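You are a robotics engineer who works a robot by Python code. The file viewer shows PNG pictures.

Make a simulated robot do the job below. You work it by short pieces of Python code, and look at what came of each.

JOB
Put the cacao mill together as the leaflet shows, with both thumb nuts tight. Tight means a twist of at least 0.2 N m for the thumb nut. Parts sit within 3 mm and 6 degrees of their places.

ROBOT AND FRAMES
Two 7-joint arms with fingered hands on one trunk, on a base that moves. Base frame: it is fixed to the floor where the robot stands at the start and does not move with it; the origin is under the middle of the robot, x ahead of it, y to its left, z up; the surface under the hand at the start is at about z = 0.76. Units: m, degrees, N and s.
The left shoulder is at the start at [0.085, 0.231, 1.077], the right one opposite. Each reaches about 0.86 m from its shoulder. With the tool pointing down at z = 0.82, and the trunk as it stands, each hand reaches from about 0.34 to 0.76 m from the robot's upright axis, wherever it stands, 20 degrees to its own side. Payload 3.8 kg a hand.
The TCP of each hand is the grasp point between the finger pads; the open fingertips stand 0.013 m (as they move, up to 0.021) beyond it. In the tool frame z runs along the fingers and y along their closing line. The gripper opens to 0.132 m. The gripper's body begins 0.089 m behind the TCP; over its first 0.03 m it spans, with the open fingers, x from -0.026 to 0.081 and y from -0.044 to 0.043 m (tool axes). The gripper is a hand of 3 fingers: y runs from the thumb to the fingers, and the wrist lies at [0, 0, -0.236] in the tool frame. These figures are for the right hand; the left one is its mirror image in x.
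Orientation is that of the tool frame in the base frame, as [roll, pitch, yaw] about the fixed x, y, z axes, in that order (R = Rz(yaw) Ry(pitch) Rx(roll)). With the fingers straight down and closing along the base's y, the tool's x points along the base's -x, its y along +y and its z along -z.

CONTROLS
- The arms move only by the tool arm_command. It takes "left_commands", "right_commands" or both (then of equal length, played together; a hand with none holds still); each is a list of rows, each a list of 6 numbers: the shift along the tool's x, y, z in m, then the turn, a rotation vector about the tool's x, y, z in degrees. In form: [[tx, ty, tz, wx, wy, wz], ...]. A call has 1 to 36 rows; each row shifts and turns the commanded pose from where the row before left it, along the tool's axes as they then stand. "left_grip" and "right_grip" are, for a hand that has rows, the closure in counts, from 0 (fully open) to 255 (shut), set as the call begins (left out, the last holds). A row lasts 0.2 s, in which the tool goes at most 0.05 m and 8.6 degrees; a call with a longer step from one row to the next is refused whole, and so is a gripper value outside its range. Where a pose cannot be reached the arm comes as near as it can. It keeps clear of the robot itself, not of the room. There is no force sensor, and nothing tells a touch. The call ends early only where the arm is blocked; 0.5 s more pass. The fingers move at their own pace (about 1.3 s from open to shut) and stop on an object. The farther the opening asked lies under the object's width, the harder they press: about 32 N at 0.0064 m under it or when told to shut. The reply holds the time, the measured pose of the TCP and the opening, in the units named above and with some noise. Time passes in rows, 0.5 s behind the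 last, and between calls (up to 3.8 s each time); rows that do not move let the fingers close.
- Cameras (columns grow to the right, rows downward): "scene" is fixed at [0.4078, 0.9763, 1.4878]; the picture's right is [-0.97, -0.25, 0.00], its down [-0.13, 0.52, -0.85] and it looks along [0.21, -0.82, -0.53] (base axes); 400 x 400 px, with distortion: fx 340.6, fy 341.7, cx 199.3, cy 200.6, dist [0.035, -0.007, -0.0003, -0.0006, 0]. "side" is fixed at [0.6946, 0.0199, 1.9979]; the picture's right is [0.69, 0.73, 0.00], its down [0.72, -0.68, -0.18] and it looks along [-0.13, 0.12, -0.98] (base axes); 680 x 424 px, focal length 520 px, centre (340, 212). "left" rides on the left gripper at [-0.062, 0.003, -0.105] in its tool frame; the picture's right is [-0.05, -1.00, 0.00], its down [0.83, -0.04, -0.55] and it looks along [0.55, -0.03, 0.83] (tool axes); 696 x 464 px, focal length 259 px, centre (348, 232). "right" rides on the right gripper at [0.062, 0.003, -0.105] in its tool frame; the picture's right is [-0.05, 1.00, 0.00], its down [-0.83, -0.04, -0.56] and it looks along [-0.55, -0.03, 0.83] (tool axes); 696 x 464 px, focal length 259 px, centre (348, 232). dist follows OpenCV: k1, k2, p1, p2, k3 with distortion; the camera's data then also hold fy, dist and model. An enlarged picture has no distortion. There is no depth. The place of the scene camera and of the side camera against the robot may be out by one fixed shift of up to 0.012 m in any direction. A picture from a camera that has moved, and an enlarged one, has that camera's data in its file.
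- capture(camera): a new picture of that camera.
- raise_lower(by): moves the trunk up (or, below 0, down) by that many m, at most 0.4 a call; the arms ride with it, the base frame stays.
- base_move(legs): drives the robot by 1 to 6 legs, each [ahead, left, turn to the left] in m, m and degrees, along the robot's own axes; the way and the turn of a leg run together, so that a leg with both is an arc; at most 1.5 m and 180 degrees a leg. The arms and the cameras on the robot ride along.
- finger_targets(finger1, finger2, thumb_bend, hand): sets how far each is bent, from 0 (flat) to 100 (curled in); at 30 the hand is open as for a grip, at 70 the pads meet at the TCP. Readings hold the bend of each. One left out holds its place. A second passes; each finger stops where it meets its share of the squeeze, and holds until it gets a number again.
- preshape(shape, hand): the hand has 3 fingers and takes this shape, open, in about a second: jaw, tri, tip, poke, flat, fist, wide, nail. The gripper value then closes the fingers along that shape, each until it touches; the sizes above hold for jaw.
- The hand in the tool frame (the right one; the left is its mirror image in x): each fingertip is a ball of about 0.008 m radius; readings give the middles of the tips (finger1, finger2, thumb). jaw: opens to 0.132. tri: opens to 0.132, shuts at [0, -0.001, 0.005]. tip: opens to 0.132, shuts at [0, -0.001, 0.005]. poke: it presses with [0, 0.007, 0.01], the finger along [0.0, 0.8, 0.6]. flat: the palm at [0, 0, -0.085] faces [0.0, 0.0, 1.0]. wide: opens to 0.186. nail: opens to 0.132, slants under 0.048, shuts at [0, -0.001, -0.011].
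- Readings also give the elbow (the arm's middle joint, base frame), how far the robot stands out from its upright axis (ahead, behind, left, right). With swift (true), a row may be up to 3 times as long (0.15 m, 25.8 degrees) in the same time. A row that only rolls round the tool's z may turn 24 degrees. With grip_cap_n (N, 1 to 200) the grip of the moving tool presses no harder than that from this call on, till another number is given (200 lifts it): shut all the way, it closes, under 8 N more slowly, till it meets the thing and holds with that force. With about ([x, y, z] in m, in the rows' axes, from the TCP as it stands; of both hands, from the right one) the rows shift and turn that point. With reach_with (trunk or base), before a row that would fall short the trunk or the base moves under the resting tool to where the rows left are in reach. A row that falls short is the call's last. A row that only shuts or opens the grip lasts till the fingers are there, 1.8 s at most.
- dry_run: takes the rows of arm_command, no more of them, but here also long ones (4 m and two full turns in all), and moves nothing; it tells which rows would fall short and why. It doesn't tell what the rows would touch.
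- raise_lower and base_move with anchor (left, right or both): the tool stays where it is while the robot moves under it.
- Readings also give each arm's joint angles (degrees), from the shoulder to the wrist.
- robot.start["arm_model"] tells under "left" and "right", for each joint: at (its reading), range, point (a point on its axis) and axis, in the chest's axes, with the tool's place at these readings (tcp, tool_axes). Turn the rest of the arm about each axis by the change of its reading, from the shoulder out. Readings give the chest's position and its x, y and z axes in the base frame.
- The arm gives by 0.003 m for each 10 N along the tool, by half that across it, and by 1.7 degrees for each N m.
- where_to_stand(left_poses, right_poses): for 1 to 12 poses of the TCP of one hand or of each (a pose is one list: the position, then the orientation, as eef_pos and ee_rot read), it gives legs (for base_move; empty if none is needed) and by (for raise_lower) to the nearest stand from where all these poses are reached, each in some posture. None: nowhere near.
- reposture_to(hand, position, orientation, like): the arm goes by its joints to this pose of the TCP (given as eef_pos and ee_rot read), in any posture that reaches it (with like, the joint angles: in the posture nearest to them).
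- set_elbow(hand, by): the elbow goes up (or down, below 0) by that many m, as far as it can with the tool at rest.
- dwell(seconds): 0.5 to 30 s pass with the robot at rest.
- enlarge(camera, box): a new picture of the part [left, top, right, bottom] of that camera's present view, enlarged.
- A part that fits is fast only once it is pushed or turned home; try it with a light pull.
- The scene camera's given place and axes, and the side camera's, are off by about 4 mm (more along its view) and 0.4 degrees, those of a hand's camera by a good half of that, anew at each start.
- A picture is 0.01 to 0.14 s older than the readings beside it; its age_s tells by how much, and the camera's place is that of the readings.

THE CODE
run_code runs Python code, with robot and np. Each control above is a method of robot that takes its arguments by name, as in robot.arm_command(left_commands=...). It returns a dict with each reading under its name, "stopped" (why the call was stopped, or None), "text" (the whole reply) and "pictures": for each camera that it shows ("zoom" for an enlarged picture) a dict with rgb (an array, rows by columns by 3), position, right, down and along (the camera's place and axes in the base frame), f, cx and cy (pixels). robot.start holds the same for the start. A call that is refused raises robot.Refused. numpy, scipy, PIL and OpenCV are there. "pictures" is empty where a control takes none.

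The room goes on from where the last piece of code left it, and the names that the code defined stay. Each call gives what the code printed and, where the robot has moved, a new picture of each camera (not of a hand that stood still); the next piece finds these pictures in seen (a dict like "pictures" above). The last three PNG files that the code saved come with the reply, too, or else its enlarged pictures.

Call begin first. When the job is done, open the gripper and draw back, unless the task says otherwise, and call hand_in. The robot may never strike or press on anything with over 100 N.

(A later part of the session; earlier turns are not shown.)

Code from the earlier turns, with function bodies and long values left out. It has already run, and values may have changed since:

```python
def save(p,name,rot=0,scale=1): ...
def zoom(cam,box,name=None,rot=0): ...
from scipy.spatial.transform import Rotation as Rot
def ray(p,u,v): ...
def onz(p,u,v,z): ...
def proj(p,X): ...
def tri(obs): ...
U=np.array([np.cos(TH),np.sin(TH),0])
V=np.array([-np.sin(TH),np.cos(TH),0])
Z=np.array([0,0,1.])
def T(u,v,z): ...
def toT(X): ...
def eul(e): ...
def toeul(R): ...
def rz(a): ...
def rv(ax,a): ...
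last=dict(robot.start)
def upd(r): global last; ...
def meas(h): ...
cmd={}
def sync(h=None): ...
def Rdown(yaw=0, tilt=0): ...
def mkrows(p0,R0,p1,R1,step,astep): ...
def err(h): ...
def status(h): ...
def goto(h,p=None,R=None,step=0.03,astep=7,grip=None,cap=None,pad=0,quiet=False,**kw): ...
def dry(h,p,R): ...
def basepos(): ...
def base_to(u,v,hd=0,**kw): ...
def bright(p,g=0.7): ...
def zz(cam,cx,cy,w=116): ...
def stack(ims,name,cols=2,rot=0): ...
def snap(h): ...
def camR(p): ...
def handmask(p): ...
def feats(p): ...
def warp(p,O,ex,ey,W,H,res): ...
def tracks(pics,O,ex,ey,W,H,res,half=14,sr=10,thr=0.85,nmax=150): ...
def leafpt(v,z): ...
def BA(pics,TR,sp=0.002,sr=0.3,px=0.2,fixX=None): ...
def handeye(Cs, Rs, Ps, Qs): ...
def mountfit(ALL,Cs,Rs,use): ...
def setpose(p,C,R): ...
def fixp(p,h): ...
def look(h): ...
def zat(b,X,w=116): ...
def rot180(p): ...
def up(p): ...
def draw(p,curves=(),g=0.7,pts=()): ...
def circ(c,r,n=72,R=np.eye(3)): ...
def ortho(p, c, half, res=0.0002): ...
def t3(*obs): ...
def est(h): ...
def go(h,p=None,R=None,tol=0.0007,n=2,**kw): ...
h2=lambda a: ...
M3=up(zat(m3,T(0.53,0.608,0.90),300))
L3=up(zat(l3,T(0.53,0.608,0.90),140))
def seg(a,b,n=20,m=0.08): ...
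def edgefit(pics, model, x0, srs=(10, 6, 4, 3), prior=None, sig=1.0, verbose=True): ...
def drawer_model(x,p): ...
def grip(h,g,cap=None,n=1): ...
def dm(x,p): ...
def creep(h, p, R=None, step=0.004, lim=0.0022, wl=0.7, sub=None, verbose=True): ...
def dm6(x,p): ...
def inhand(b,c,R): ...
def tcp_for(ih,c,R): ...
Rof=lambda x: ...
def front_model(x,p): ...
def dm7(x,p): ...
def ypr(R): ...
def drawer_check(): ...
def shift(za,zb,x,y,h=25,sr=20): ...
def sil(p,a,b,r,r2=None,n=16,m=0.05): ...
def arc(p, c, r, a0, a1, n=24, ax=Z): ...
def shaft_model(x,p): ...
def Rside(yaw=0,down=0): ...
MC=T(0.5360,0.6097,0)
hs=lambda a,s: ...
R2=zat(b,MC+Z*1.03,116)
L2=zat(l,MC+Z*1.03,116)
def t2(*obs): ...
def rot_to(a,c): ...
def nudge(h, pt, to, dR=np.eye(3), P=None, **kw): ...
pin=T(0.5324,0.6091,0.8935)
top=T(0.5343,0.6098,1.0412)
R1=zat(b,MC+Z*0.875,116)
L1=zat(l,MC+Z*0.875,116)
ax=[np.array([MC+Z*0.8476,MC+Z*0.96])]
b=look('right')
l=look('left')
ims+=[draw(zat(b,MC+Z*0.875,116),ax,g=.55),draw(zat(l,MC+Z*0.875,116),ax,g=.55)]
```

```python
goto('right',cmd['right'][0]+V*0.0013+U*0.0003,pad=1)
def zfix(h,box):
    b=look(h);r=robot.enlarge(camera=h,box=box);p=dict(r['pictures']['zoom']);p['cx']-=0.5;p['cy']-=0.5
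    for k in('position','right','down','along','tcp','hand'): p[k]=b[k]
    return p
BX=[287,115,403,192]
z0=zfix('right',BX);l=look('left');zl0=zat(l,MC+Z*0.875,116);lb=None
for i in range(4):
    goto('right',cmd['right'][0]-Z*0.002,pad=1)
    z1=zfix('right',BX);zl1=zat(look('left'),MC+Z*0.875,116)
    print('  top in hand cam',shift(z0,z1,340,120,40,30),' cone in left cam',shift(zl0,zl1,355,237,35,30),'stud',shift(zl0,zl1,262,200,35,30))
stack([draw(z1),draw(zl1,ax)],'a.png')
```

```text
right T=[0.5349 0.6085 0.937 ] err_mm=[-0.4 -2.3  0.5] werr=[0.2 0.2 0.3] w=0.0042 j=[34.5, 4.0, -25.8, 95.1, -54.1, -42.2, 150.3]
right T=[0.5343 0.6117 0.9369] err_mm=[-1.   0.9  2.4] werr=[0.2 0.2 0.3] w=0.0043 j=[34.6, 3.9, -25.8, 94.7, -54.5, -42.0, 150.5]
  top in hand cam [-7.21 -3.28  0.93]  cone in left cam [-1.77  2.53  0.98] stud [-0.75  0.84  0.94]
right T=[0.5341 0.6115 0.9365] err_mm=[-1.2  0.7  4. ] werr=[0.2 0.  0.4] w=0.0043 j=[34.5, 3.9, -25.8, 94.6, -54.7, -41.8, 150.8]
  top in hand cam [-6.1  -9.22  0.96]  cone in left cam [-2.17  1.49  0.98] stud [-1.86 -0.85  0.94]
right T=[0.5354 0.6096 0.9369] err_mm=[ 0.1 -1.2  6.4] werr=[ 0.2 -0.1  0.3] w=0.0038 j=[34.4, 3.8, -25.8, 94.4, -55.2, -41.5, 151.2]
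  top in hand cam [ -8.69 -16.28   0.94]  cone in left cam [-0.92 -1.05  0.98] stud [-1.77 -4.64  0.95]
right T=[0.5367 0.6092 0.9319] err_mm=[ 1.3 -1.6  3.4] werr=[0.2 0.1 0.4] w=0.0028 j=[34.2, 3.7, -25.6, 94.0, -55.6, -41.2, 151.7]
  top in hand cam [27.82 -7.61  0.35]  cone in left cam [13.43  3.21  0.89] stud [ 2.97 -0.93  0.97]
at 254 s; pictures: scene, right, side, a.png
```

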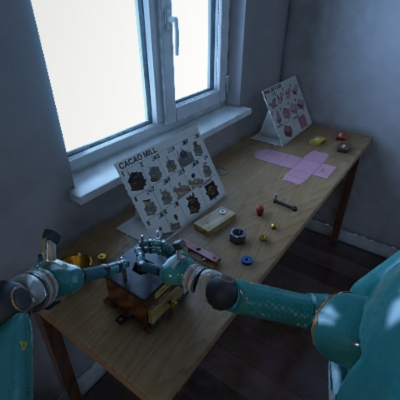

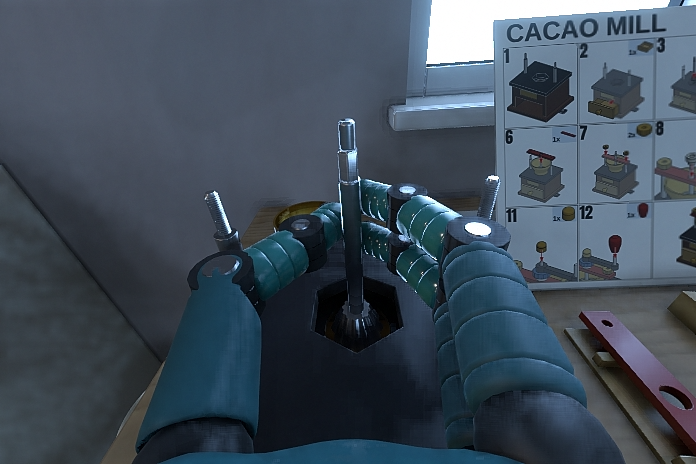

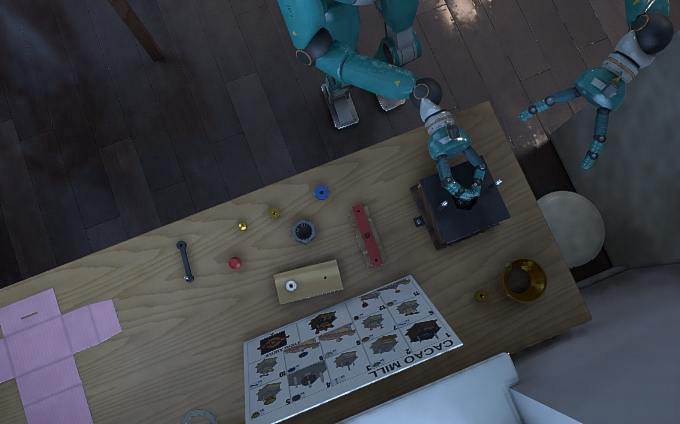

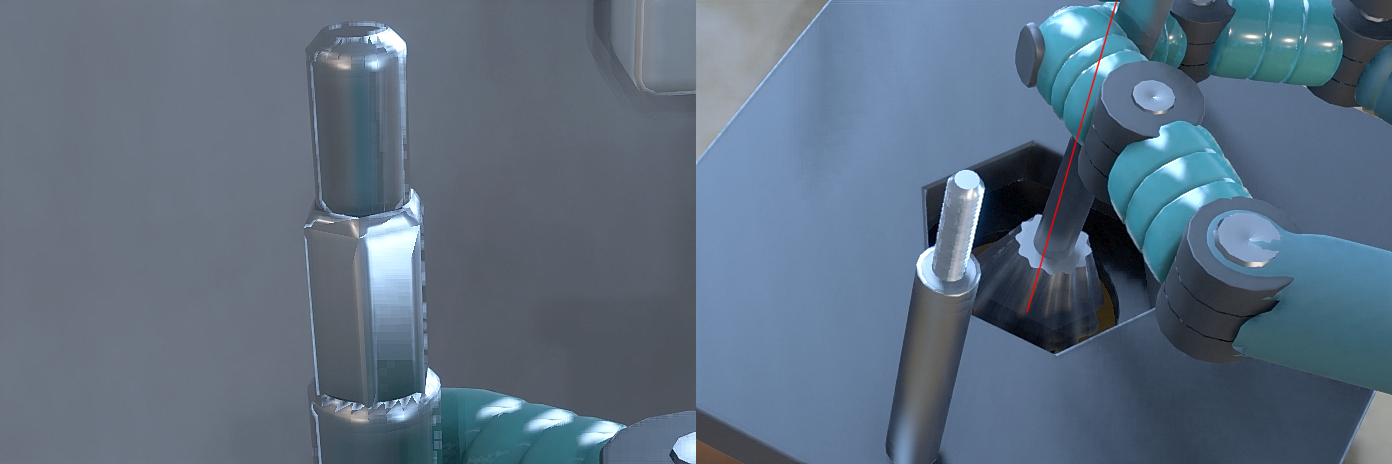

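```python
goto('right',cmd['right'][0]+Z*0.002,pad=1)
b=look('right');l=look('left')
R2=zat(b,MC+Z*0.968-U*0.004,116);L2=zat(l,MC+Z*0.968,116)
ax2=[np.array([MC+Z*0.8476,MC+Z*0.978])]
stack([draw(R2,ax2),draw(L2,ax2)],'a.png');save(bright(zz('side',466,195,113)),'b.png')
```

```text
right T=[0.5371 0.6083 0.9319] err_mm=[ 1.8 -2.5  1.4] werr=[0.2 0.3 0.2] w=0.0017 j=[34.4, 3.8, -25.6, 94.0, -55.2, -41.3, 151.3]
at 255 s; pictures: scene, right, side, a.png, b.png
```

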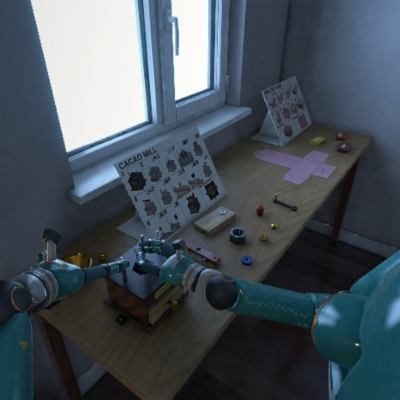

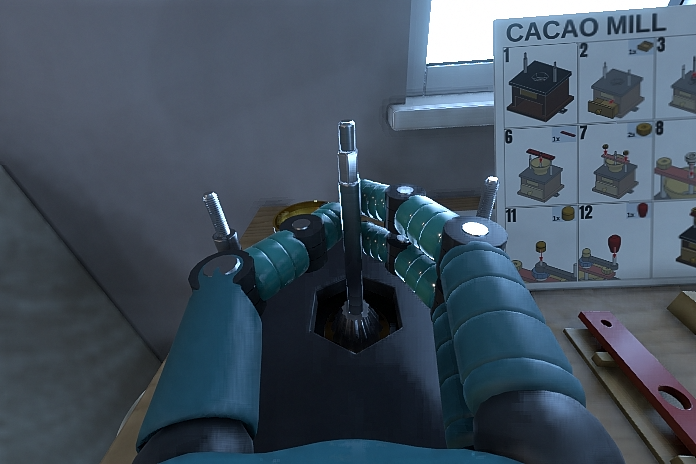

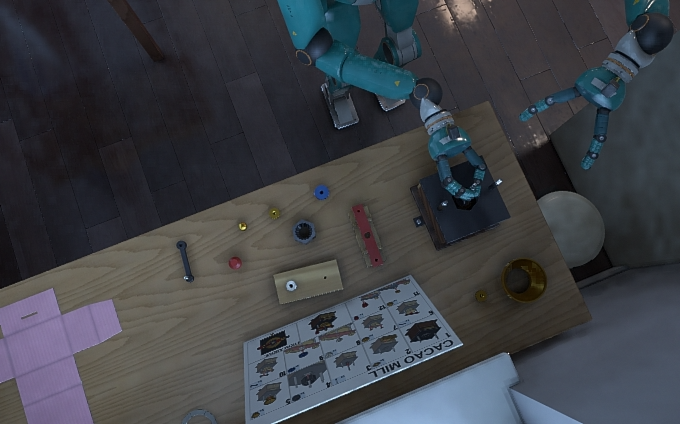

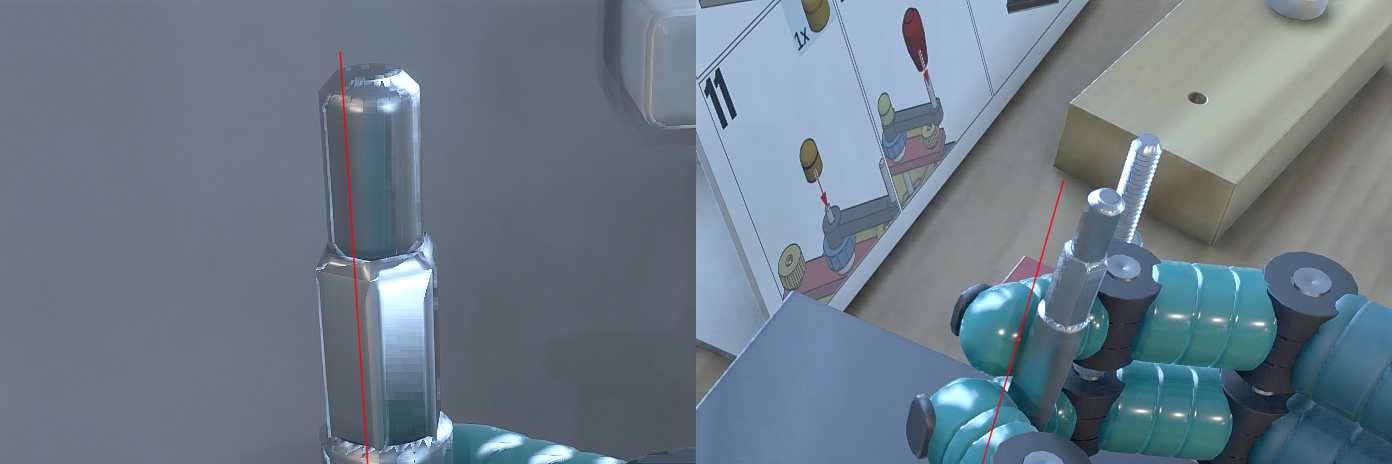

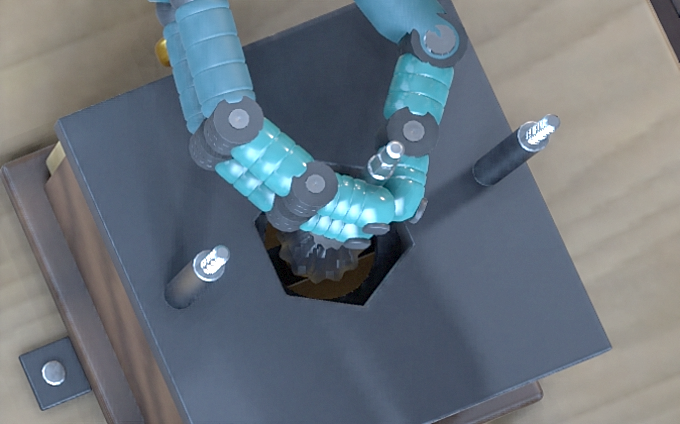

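```python
print(t2((R2,368,71),(L2,1104-696,196)))
grip('right',225,10);grip('right',195,10)
upd(robot.dwell(seconds=1))
b=look('right');l=look('left')
R2=zat(b,MC+Z*0.968-U*0.004,116);L2=zat(l,MC+Z*0.968,116)
stack([draw(R2,ax2),draw(L2,ax2)],'a.png');save(bright(zz('side',466,195,113)),'b.png')
```

```text
(array([0.5293, 0.6079, 0.9773]), array([0.9779, 0.9767]))
grip 225 w 0.0155 [65.0, 66.0, 65.0] [[0.0117, 0.0161, 0.0051], [-0.0127, 0.0143, 0.0056], [-0.0002, -0.0158, 0.0039]] None
grip 195 w 0.0316 [61.0, 61.0, 60.0] [[0.0124, 0.0239, 0.0057], [-0.0113, 0.0224, 0.005], [-0.0005, -0.0244, 0.0041]] None
at 258 s; pictures: scene, right, side, a.png, b.png
```

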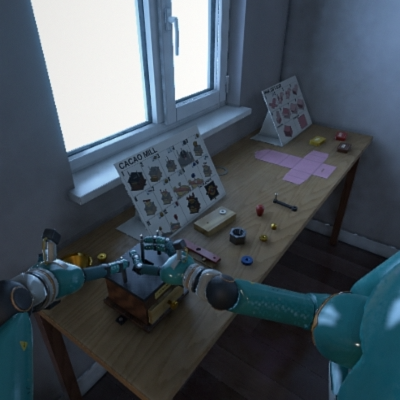

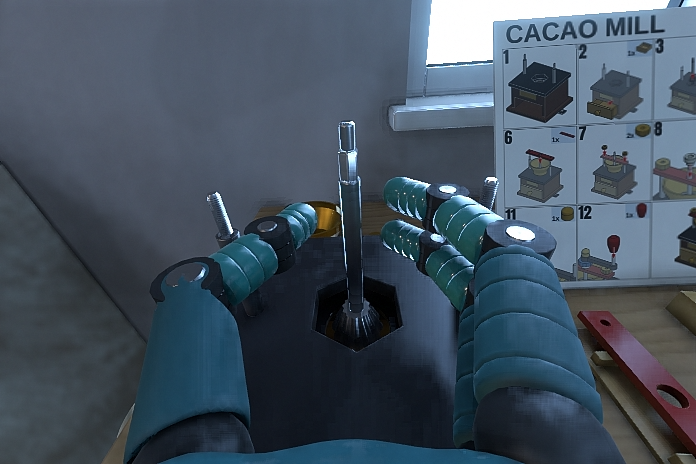

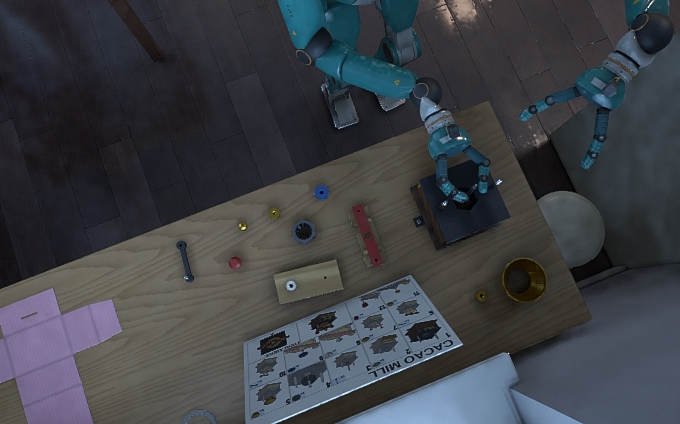

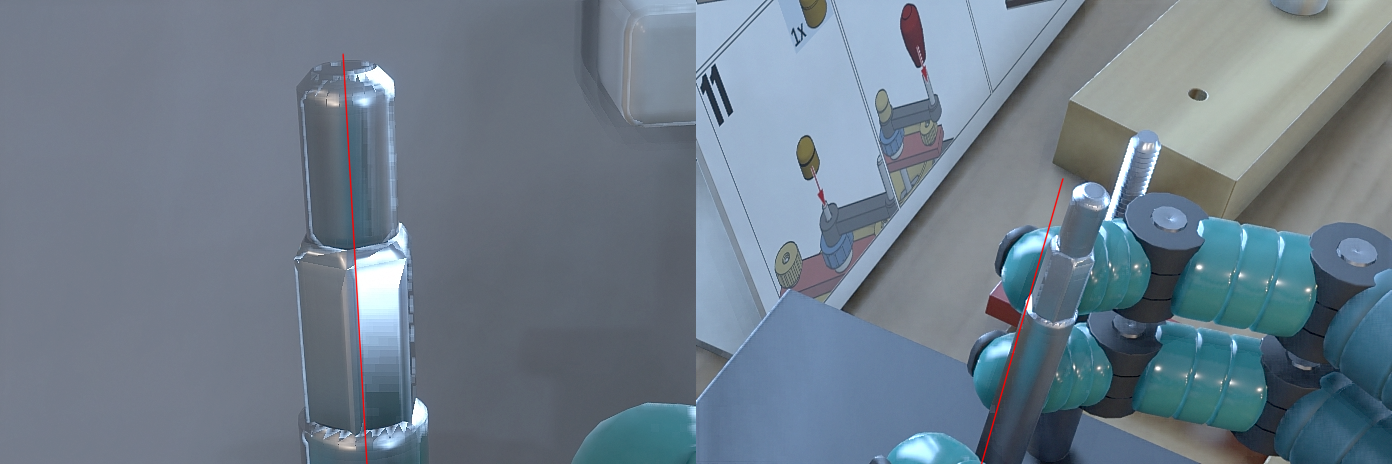

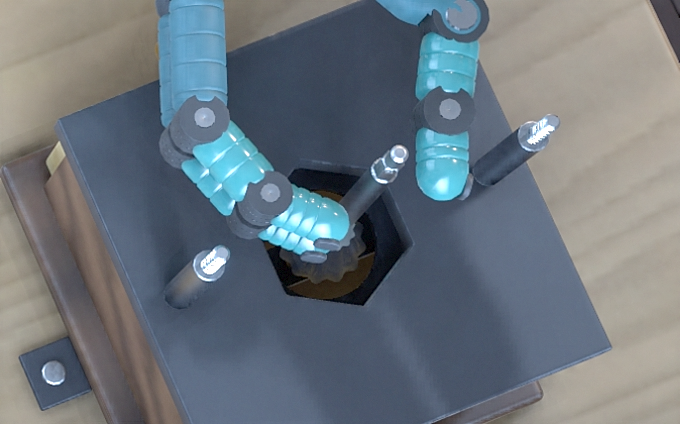

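```python
goto('right',cmd['right'][0]-U*0.06+Z*0.005,step=0.012)
goto('right',T(0.47,0.52,1.07),step=0.03)
def seat_model(x,p): return [arc(p,T(x[0],x[1],x[2]),x[3],110,250,30)]
xseat=edgefit([M3,L3],seat_model,[0.536,0.6097,0.854,0.0205],srs=(8,5,3),prior=[.0005,.0005,.01,.01])
stack([draw(p,seat_model(xseat,p),g=.5) for p in (M3,L3)],'a.png')
goto('left',T(0.44,0.86,1.12),Rdown(-55,62),step=0.03)
print(status('right'))
print(dry('right',T(0.42,0.45,1.07),Rdown(-160,-40)))
```

```text
right T=[0.4737 0.6084 0.9362] err_mm=[-1.6 -2.4  0.7] werr=[0.2 0.2 0.3] w=0.0322 j=[25.7, 4.2, -30.2, 106.3, -56.2, -45.5, 147.3]
right T=[0.4683 0.52   1.0701] err_mm=[-1.7  0.   0.1] werr=[0.1 0.4 0.3] w=0.0322 j=[33.9, 17.2, -19.7, 128.7, -25.6, -63.0, 126.6]
fit [0.5355 0.6097 0.854  0.0202] med px 0.21 inl 0.91
left T=[0.4401 0.8592 1.1184] err_mm=[ 0.1 -0.8 -1.6] werr=[-0.1  0.1  0. ] w=0.132 j=[50.8, 71.5, -12.0, 109.3, -79.1, 55.8, -106.0]
right T=[0.4699 0.519  1.0702] err_mm=[-0.1 -1.   0.2] werr=[0.2 0.2 0.4] w=0.0322 j=[34.0, 17.1, -19.7, 128.4, -25.7, -62.8, 126.7]
every row is in reach
right fingertips at the last pose, as now bent (base frame): [[0.565, 0.243, 1.074], [0.547, 0.244, 1.059], [0.556, 0.292, 1.068]]
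at 262 s; pictures: scene, right, left, side, a.png
```

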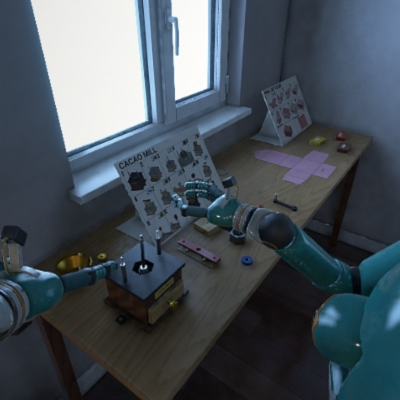

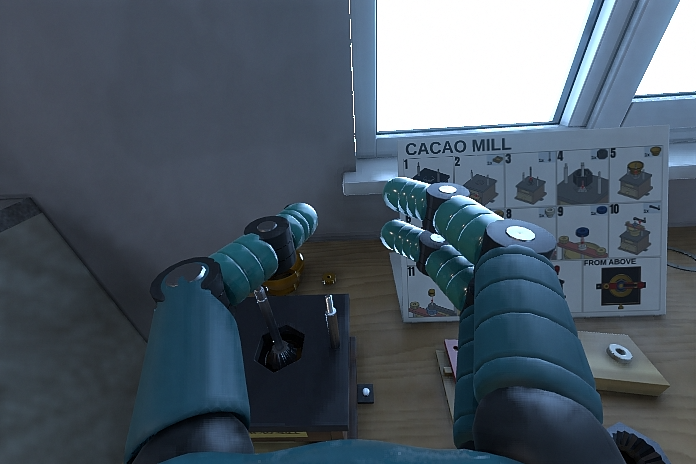

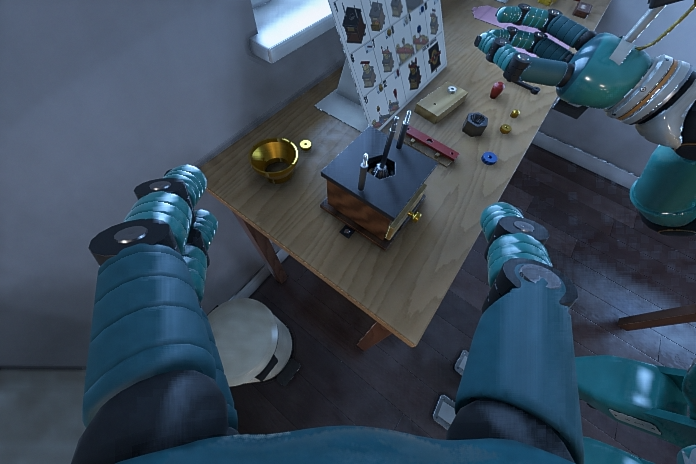

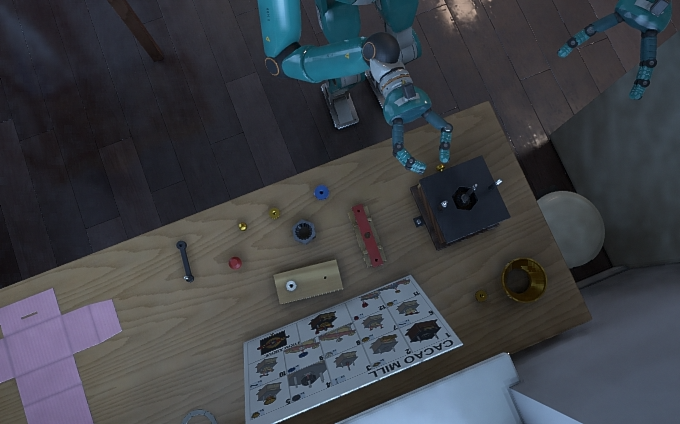

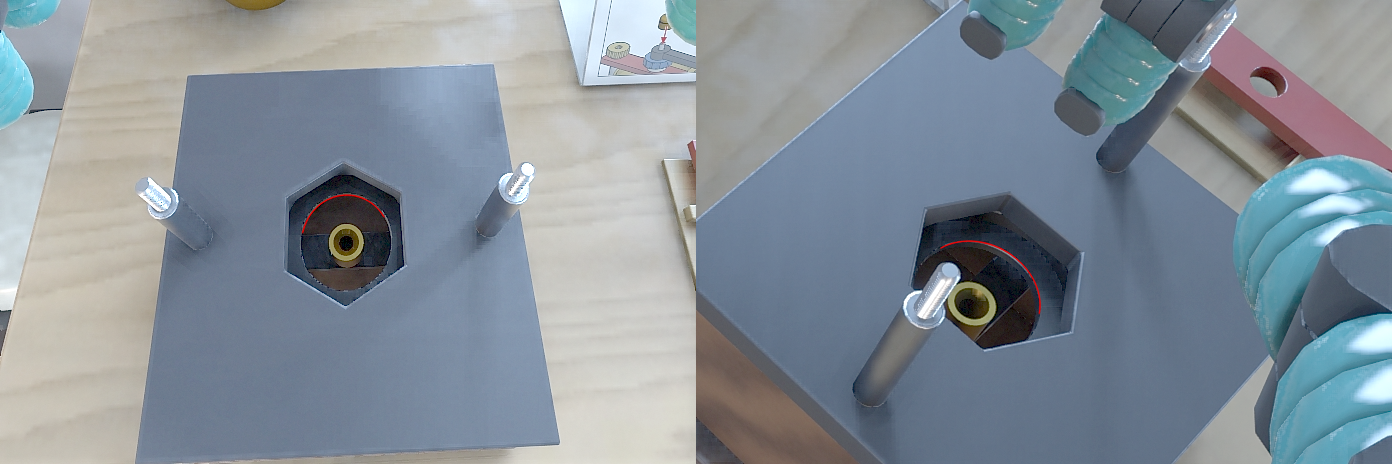

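```python
goto('right',T(0.42,0.42,1.07),Rdown(-160,-40),step=0.04,astep=8,grip=0)
goto('right',T(0.38,0.40,1.05),Rdown(-80,0),step=0.04,astep=8)
goto('right',T(0.38,0.40,1.04),Rdown(0,0),step=0.04,astep=8)
print(toT(last['right_elbow']))
base_to(-0.02,0.42)
BU=T(0.448,0.254,0.79)
go('right',T(0.44,0.20,0.90),Rdown(30,10),step=0.04,n=0)
b1=look('right');B1=up(zat(b1,BU,140))
go('right',T(0.47,0.29,0.90),Rdown(-30,5),step=0.04,n=0)
b2=look('right');B2=up(zat(b2,BU,140))
stack([draw(B1),draw(B2)],'a.png')
```

```text
right T=[0.4197 0.4184 1.0701] err_mm=[-0.3 -1.6  0.1] werr=[0.  0.  0.2] w=0.1317 j=[53.2, 45.1, 4.1, 122.3, 55.4, -109.8, 111.4]
right T=[0.3791 0.397  1.0502] err_mm=[-0.9 -3.   0.2] werr=[ 0.3 -0.1  0.3] w=0.1317 j=[86.5, 69.8, -47.8, 99.1, 96.0, -107.1, 40.1]
right T=[0.3807 0.3988 1.0405] err_mm=[ 0.7 -1.2  0.5] werr=[0.5 0.  0.3] w=0.1317 j=[88.8, 71.6, -53.1, 99.8, 97.6, -103.3, -40.3]
[0.1729 0.1964 1.2025]
base [-0.017  0.422 -0.1  ] None
right at [0.4371 0.1998 0.8988] e=[-2.9 -0.2 -1.2] w=[ 0.19  0.12 -0.03] wid=0.1317 j=[70.5, 71.5, -55.7, 117.1, 79.7, -80.8, -58.8]
right at [0.47   0.2887 0.8991] e=[-0.  -1.3 -0.9] w=[-0.02  0.06 -0.44] wid=0.1317 j=[80.1, 48.5, -59.0, 101.4, 75.2, -96.6, 7.3]
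at 276 s; pictures: scene, right, left, side, a.png
```

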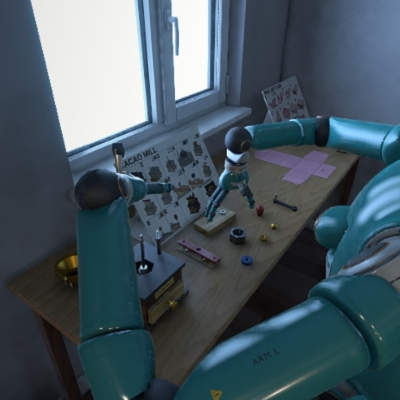

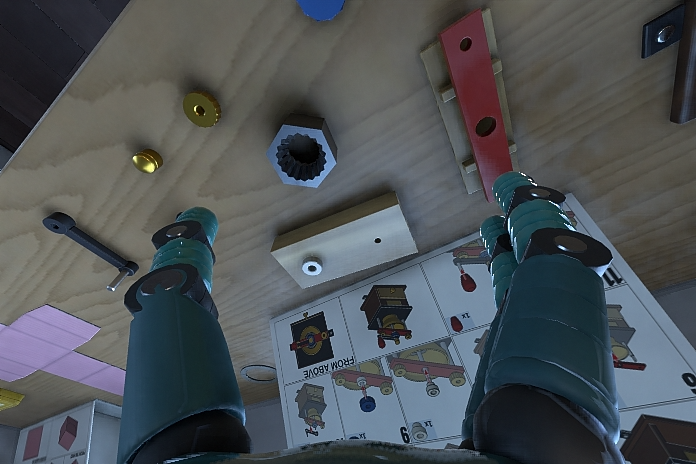

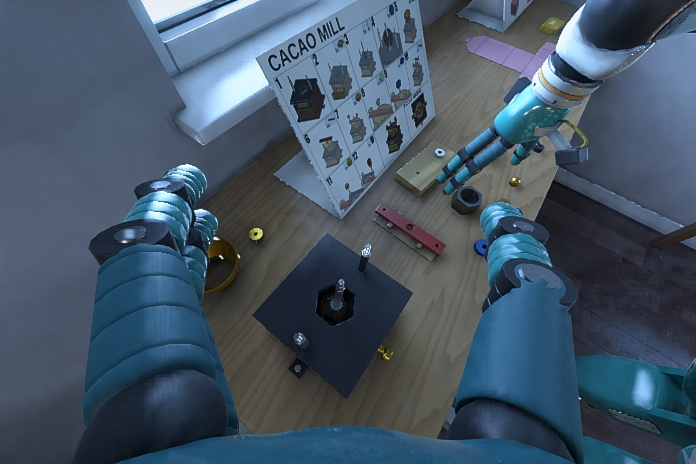

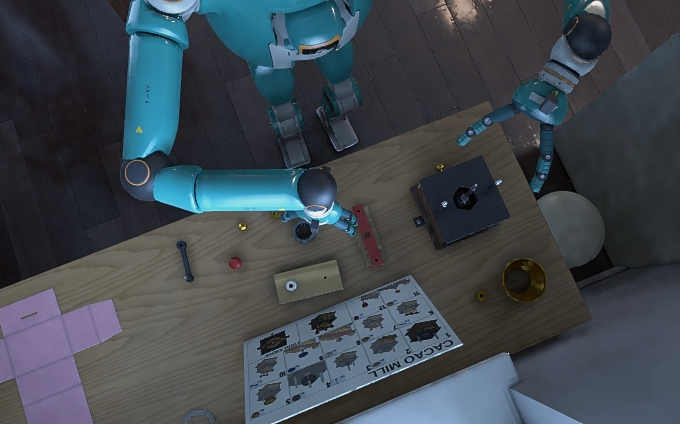

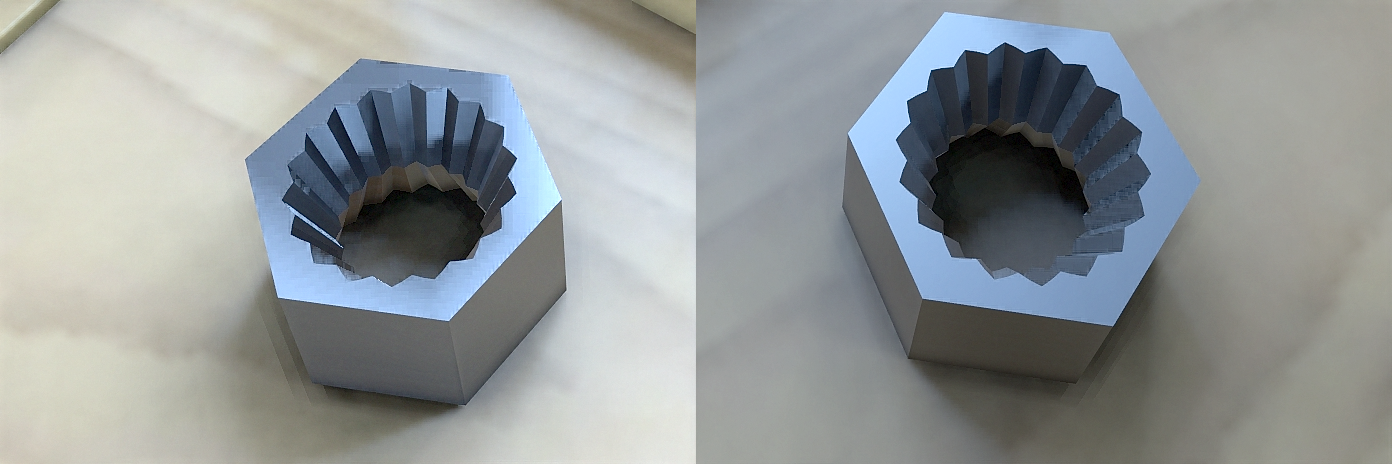

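```python
print(t3((B1,504,75),(B2,945-696,12)),t3((B1,450,321),(B2,1113-696,326)),t3((B1,464,405),(B2,1077-696,383)),t3((B1,277,297),(B2,921-696,298)))
print([toT(onz(B1,*a,0.79)) for a in[(361,58),(504,75),(563,199),(450,321),(277,297),(245,159)]])
print([toT(onz(B2,a[0]-696,a[1],0.79)) for a in[(945,12),(1109,32),(1200,179),(1113,326),(921,298),(848,135)]])
```

```text
(array([0.4866, 0.2441, 0.7939]), [0.0003, 0.0003]) (array([0.4422, 0.2405, 0.7631]), [0.0096, 0.0096]) (array([0.4419, 0.2408, 0.7261]), [0.0095, 0.0095]) (array([0.4491, 0.2707, 0.7605]), [0.0069, 0.0069])
[array([0.4804, 0.2727, 0.79  ]), array([0.4893, 0.2457, 0.79  ]), array([0.4704, 0.2228, 0.79  ]), array([0.4416, 0.2286, 0.79  ]), array([0.4321, 0.2568, 0.79  ]), array([0.4516, 0.2786, 0.79  ])]
[array([0.4879, 0.2426, 0.79  ]), array([0.4686, 0.2206, 0.79  ]), array([0.44  , 0.2263, 0.79  ]), array([0.4304, 0.2542, 0.79  ]), array([0.45  , 0.2764, 0.79  ]), array([0.4783, 0.2706, 0.79  ])]
at 276 s; pictures: none, as the robot has not moved
```

```python
def hexpts(c,r,yw,R=np.eye(3)): return [c+R@rz(yw+60*i)@U*r for i in range(7)]
def hex_model(x,p):
    P=hexpts(T(*x[:3]),x[4],x[3]);return [seg(P[i],P[i+1],12) for i in range(6)]
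xb=edgefit([B1,B2],hex_model,[0.458,0.2495,0.7935,-11.5,0.0286],srs=(10,6,3))
print(t3((B1,277,297),(B2,1113-696,326)),t3((B1,314,383),(B2,1077-696,383)))
BY=xb[3];BU=T(*xb[:3])
go('right',BU+Z*0.035,Rdown(BY,0),grip=95)
b=look('right');z=up(zat(b,BU,250));stack([draw(B1,hex_model(xb,0)),draw(z,hex_model(xb,0))],'a.png');print(last['right_fingertips'])
```

```text
fit [  0.4584   0.2497   0.7932 -11.4455   0.0289] med px 0.05 inl 0.96
(array([0.4305, 0.2553, 0.7934]), [0.0005, 0.0005]) (array([0.4306, 0.2549, 0.7601]), [0.0007, 0.0007])
right at [0.4579 0.25   0.8287] e=[-0.5  0.3  0.5] w=[-0.03 -0.1   0.37] wid=0.0827 j=[73.0, 53.3, -62.5, 100.1, 75.6, -87.3, -18.2]
[[0.0121, 0.0486, 0.0043], [-0.0118, 0.0488, 0.0048], [-0.0006, -0.0509, 0.0043]]
at 278 s; pictures: scene, right, side, a.png
```

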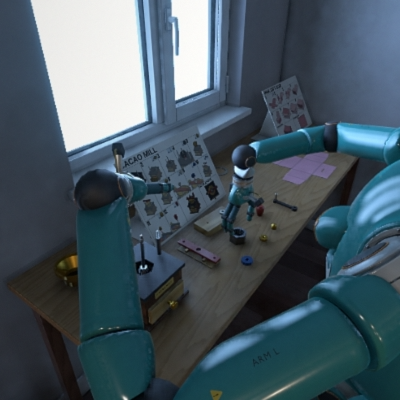

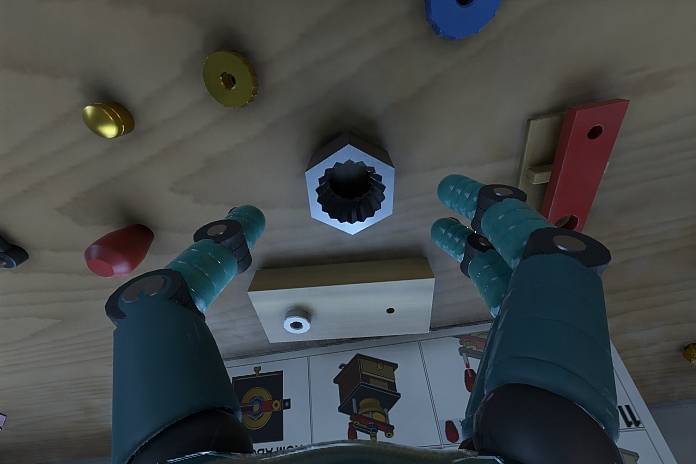

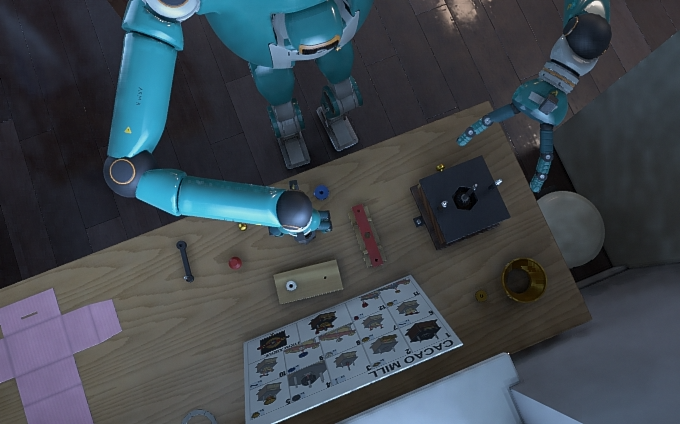

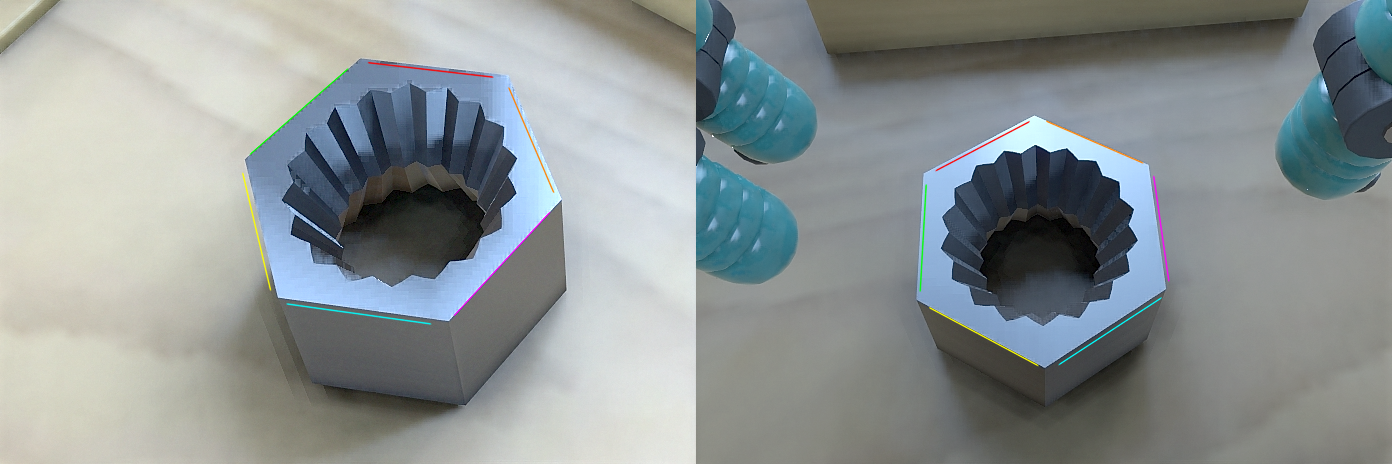

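```python
xb2=edgefit([z],lambda x,p:hex_model([x[0],x[1],xb[2],x[2],xb[4]],p),[xb[0],xb[1],xb[3]],srs=(8,5,3))
BU=T((xb2[0]+xb[0])/2,(xb2[1]+xb[1])/2,xb[2])
ok=creep('right',BU-Z*0.003,step=0.013,lim=0.003)
b=look('right');z=up(zat(b,BU,250));xb2=edgefit([z],lambda x,p:hex_model([x[0],x[1],xb[2],x[2],xb[4]],p),xb2,srs=(8,5,3))
P,Q=b['tcp'];print('burr in tool',Q.T@(T(xb2[0],xb2[1],xb[2])-P))
save(draw(z,hex_model([*xb2[:2],xb[2],xb2[2],xb[4]],0)),'a.png')
```

```text
fit [  0.4592   0.2503 -11.3489] med px 0.14 inl 1.0
  [0.4572 0.2493 0.8174] lag=[-0.8 -0.8  1.4] w=[ 0.05 -0.03 -0.1 ] wid=0.0827
  [0.4585 0.2488 0.8047] lag=[ 0.4 -1.4  1.3] w=[-0.01 -0.07 -0.09] wid=0.0827
  [0.4569 0.2505 0.7909] lag=[-1.4  0.1  0.2] w=[ 0.01 -0.05 -0.1 ] wid=0.0827
fit [  0.4586   0.2501 -11.4236] med px 0.24 inl 1.0
burr in tool [-0.0018 -0.     -0.0023]
at 280 s; pictures: scene, right, side, a.png
```

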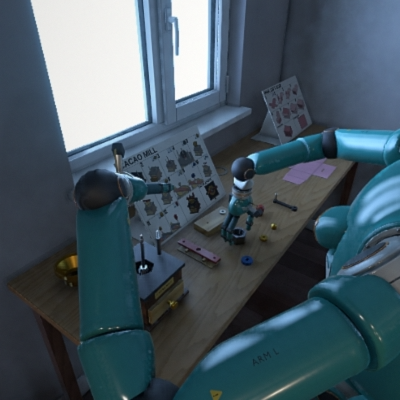

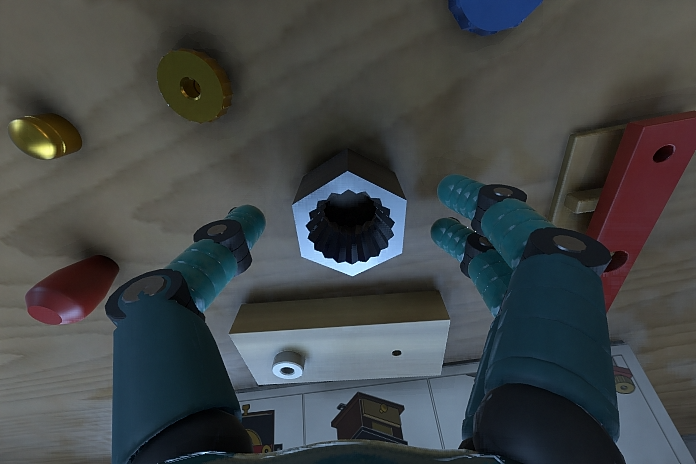

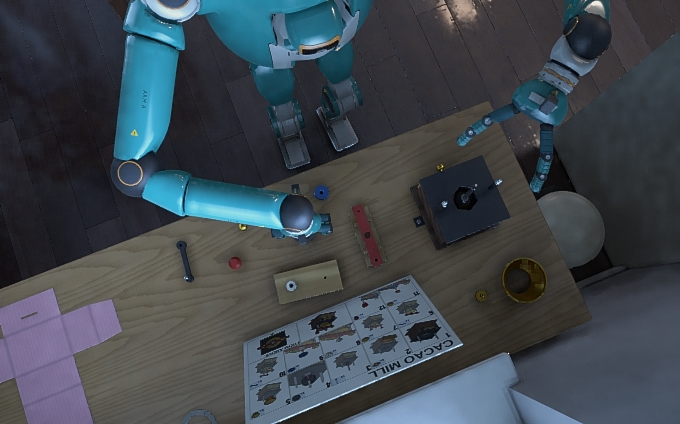

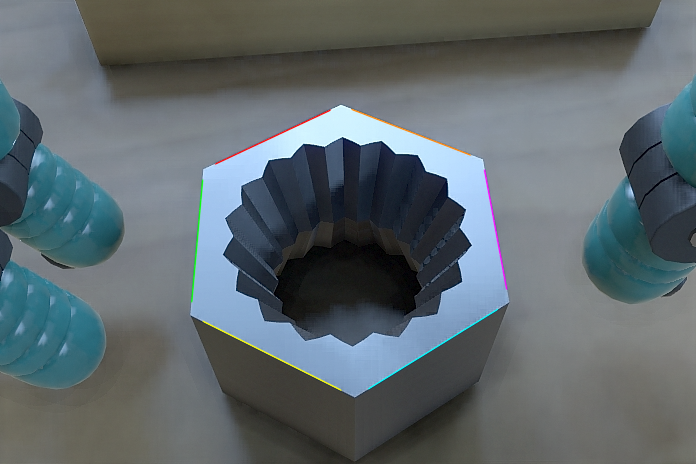

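```python
goto('right',cmd['right'][0]+rz(BY)@U*0.0014-Z*0.0005,pad=1)
grip('right',255,20)
goto('right',cmd['right'][0]+Z*0.03,step=0.008)
b=look('right');P,Q=b['tcp'];z=up(zat(b,P,250))
def tiltR(a,c): return rv(V,a)@rv(U,c)
def hex6(x,p):
    Pn=hexpts(T(*x[:3]),xb[4],x[3],tiltR(x[4],x[5]));dn=tiltR(x[4],x[5])@Z*0.0335
    cs=[seg(Pn[i],Pn[i+1],12) for i in (0,2,3,5)]
    return cs+[seg(Pn[i]-dn,Pn[i+1]-dn,12) for i in (2,3)]+[seg(Pn[3],Pn[3]-dn,10)]
xh=edgefit([z],hex6,[*toT(P+Z*0.003),BY,0,0],srs=(12,8,5,3))
print('in tool',Q.T@(T(*xh[:3])-P));save(draw(z,hex6(xh,0)),'a.png')
```

```text
right T=[0.459  0.2502 0.7898] err_mm=[-1.2  0.5  0.1] werr=[-0.  -0.2  0.3] w=0.0827 j=[70.1, 51.0, -64.2, 97.0, 72.1, -83.9, -19.4]
grip 255 w 0.045 [57.0, 57.0, 56.0] [[0.0126, 0.029, 0.0049], [-0.0123, 0.0286, 0.005], [-0.0002, -0.0322, 0.0038]] None
right T=[0.458  0.2498 0.8197] err_mm=[-2.2  0.1  0. ] werr=[-0.  -0.2  0.3] w=0.045 j=[72.2, 52.7, -62.4, 99.3, 74.7, -86.9, -18.6]
fit [  0.4586   0.2487   0.8245 -11.2264   0.0402  -0.2907] med px 0.04 inl 1.0
in tool [-0.0007 -0.0013 -0.0037]
at 284 s; pictures: scene, right, side, a.png
```

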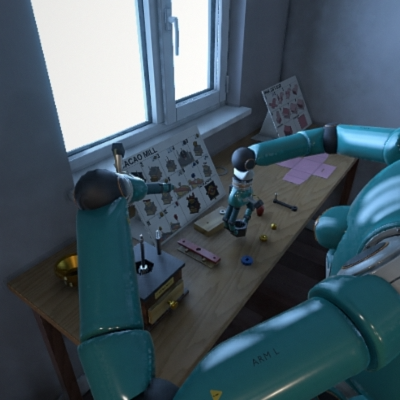

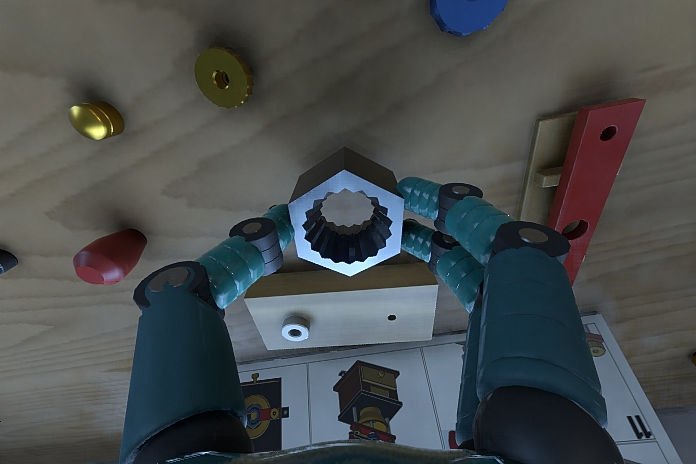

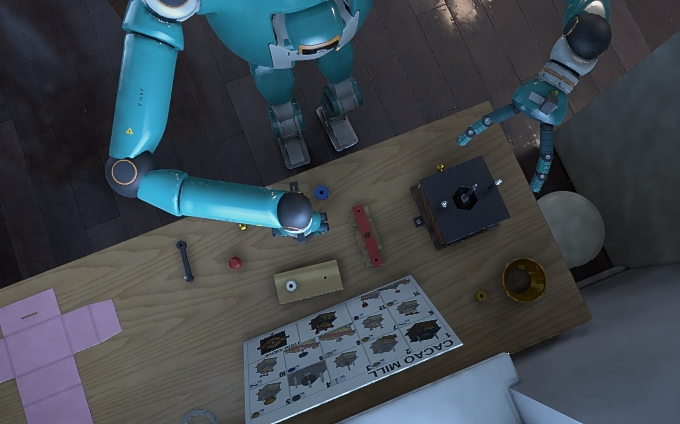

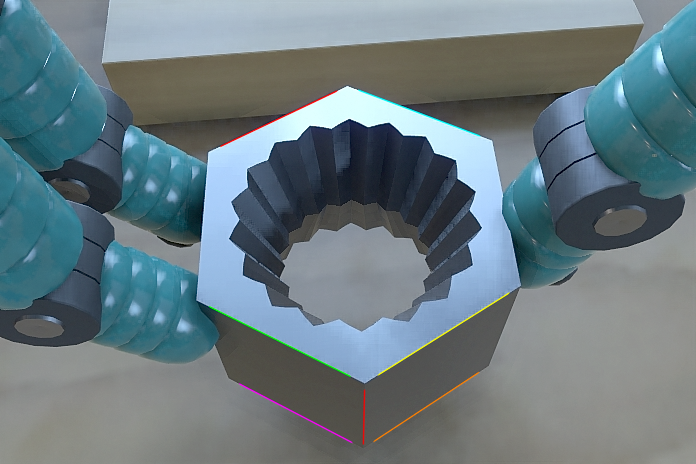

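```python
IH=inhand(b,T(*xh[:3]),tiltR(xh[4],xh[5])@rz(xh[3]))
goto('right',cmd['right'][0]+Z*0.215,step=0.025)
goto('right',T(0.45,0.32,1.04),Rdown(59.6,0),step=0.03)
base_to(0.04,0.62)
P,Q=tcp_for(IH,T(0.535,0.6097,1.03),rz(59.6));print(dry('right',P,Q))
go('right',P,Q,step=0.02)
print(status('left'),toT(last['left_elbow']))
```

```text
right T=[0.4592 0.251  1.0341] err_mm=[-0.9  1.3 -0.6] werr=[-0.  -0.1  0.3] w=0.045 j=[94.4, 59.7, -57.3, 100.2, 96.6, -102.8, -16.3]
right T=[0.4488 0.3216 1.0397] err_mm=[-1.2  1.6 -0.3] werr=[-0.4  0.1  0.6] w=0.045 j=[99.7, 50.7, -59.8, 98.3, 97.3, -102.9, -79.4]
base [0.037 0.625 0.1  ] None
every row is in reach
right fingertips at the last pose, as now bent (base frame): [[0.689, 0.39, 1.021], [0.708, 0.405, 1.021], [0.737, 0.35, 1.022]]
right at [0.533  0.6103 1.0262] e=[-0.5  0.5 -0.2] w=[ 0.02 -0.25 -0.06] wid=0.045 j=[105.6, 36.9, -66.6, 83.8, 95.7, -98.4, -79.2]
left T=[0.5816 0.8204 1.1182] err_mm=[ 0.  -0.1  0.2] werr=[ 0.  -0.   0.1] w=0.132 j=[50.9, 71.3, -12.0, 109.1, -79.0, 55.9, -106.2] [0.2386 1.1423 1.0984]
at 295 s; pictures: scene, right, left, side
```

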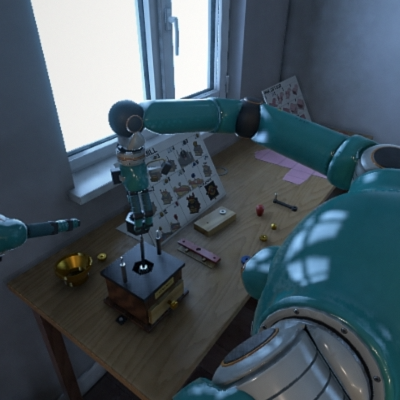

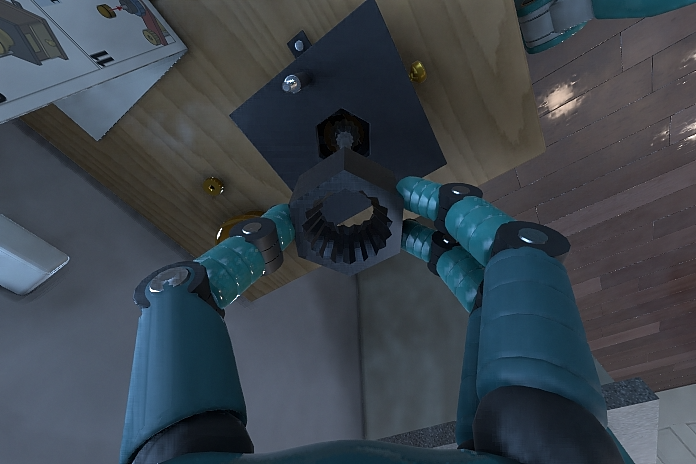

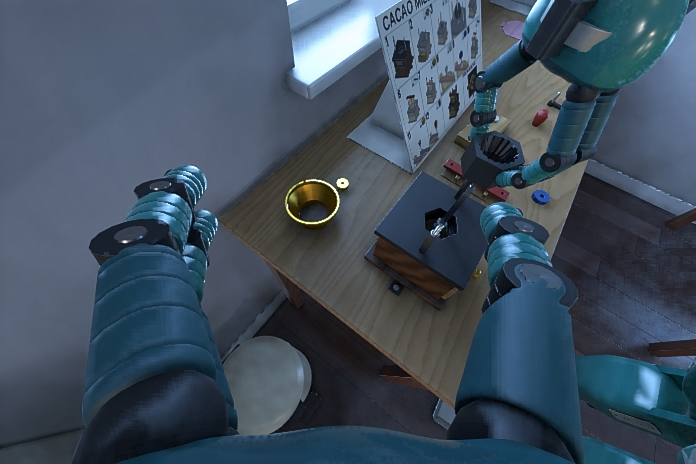

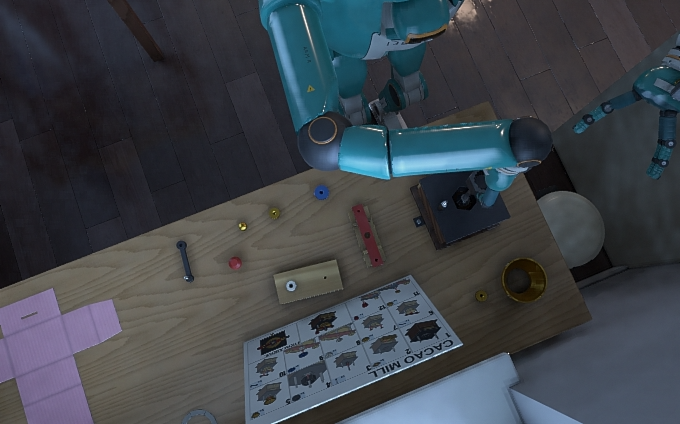

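```python
LV=(T(0.475,0.775,0.93),Rdown(-68,85))
t=dry('left',*LV);print(t)
if t.startswith('every'): go('left',*LV,step=0.03,n=0)
print(toT(last['left_elbow']))
b=look('right');l=look('left')
P,Q=b['tcp'];c=P+Q@IH[0]
zr=up(zat(b,MC+Z*0.93,220));zl=zat(l,MC+Z*0.94,200)
hole=[np.array(hexpts(MC+Z*0.8715,0.0297,-0.4))]
stack([draw(zr,hole+[np.array(hexpts(c,0.0289,59.6))],g=.5),draw(zl,hole+[np.array(hexpts(c,0.0289,59.6))]+ax2,g=.5)],'a.png')
```

```text
every row is in reach
left fingertips at the last pose, as now bent (base frame): [[0.795, 0.547, 0.941], [0.795, 0.549, 0.917], [0.646, 0.546, 0.929]]
left at [0.4753 0.7739 0.927 ] e=[ 0.3 -1.1 -3. ] w=[ 0.01 -0.11 -0.  ] wid=0.132 j=[13.0, 41.5, -4.1, 110.9, -65.0, 50.0, -160.5]
[0.1027 1.0775 0.9112]
at 298 s; pictures: scene, left, side, a.png
```

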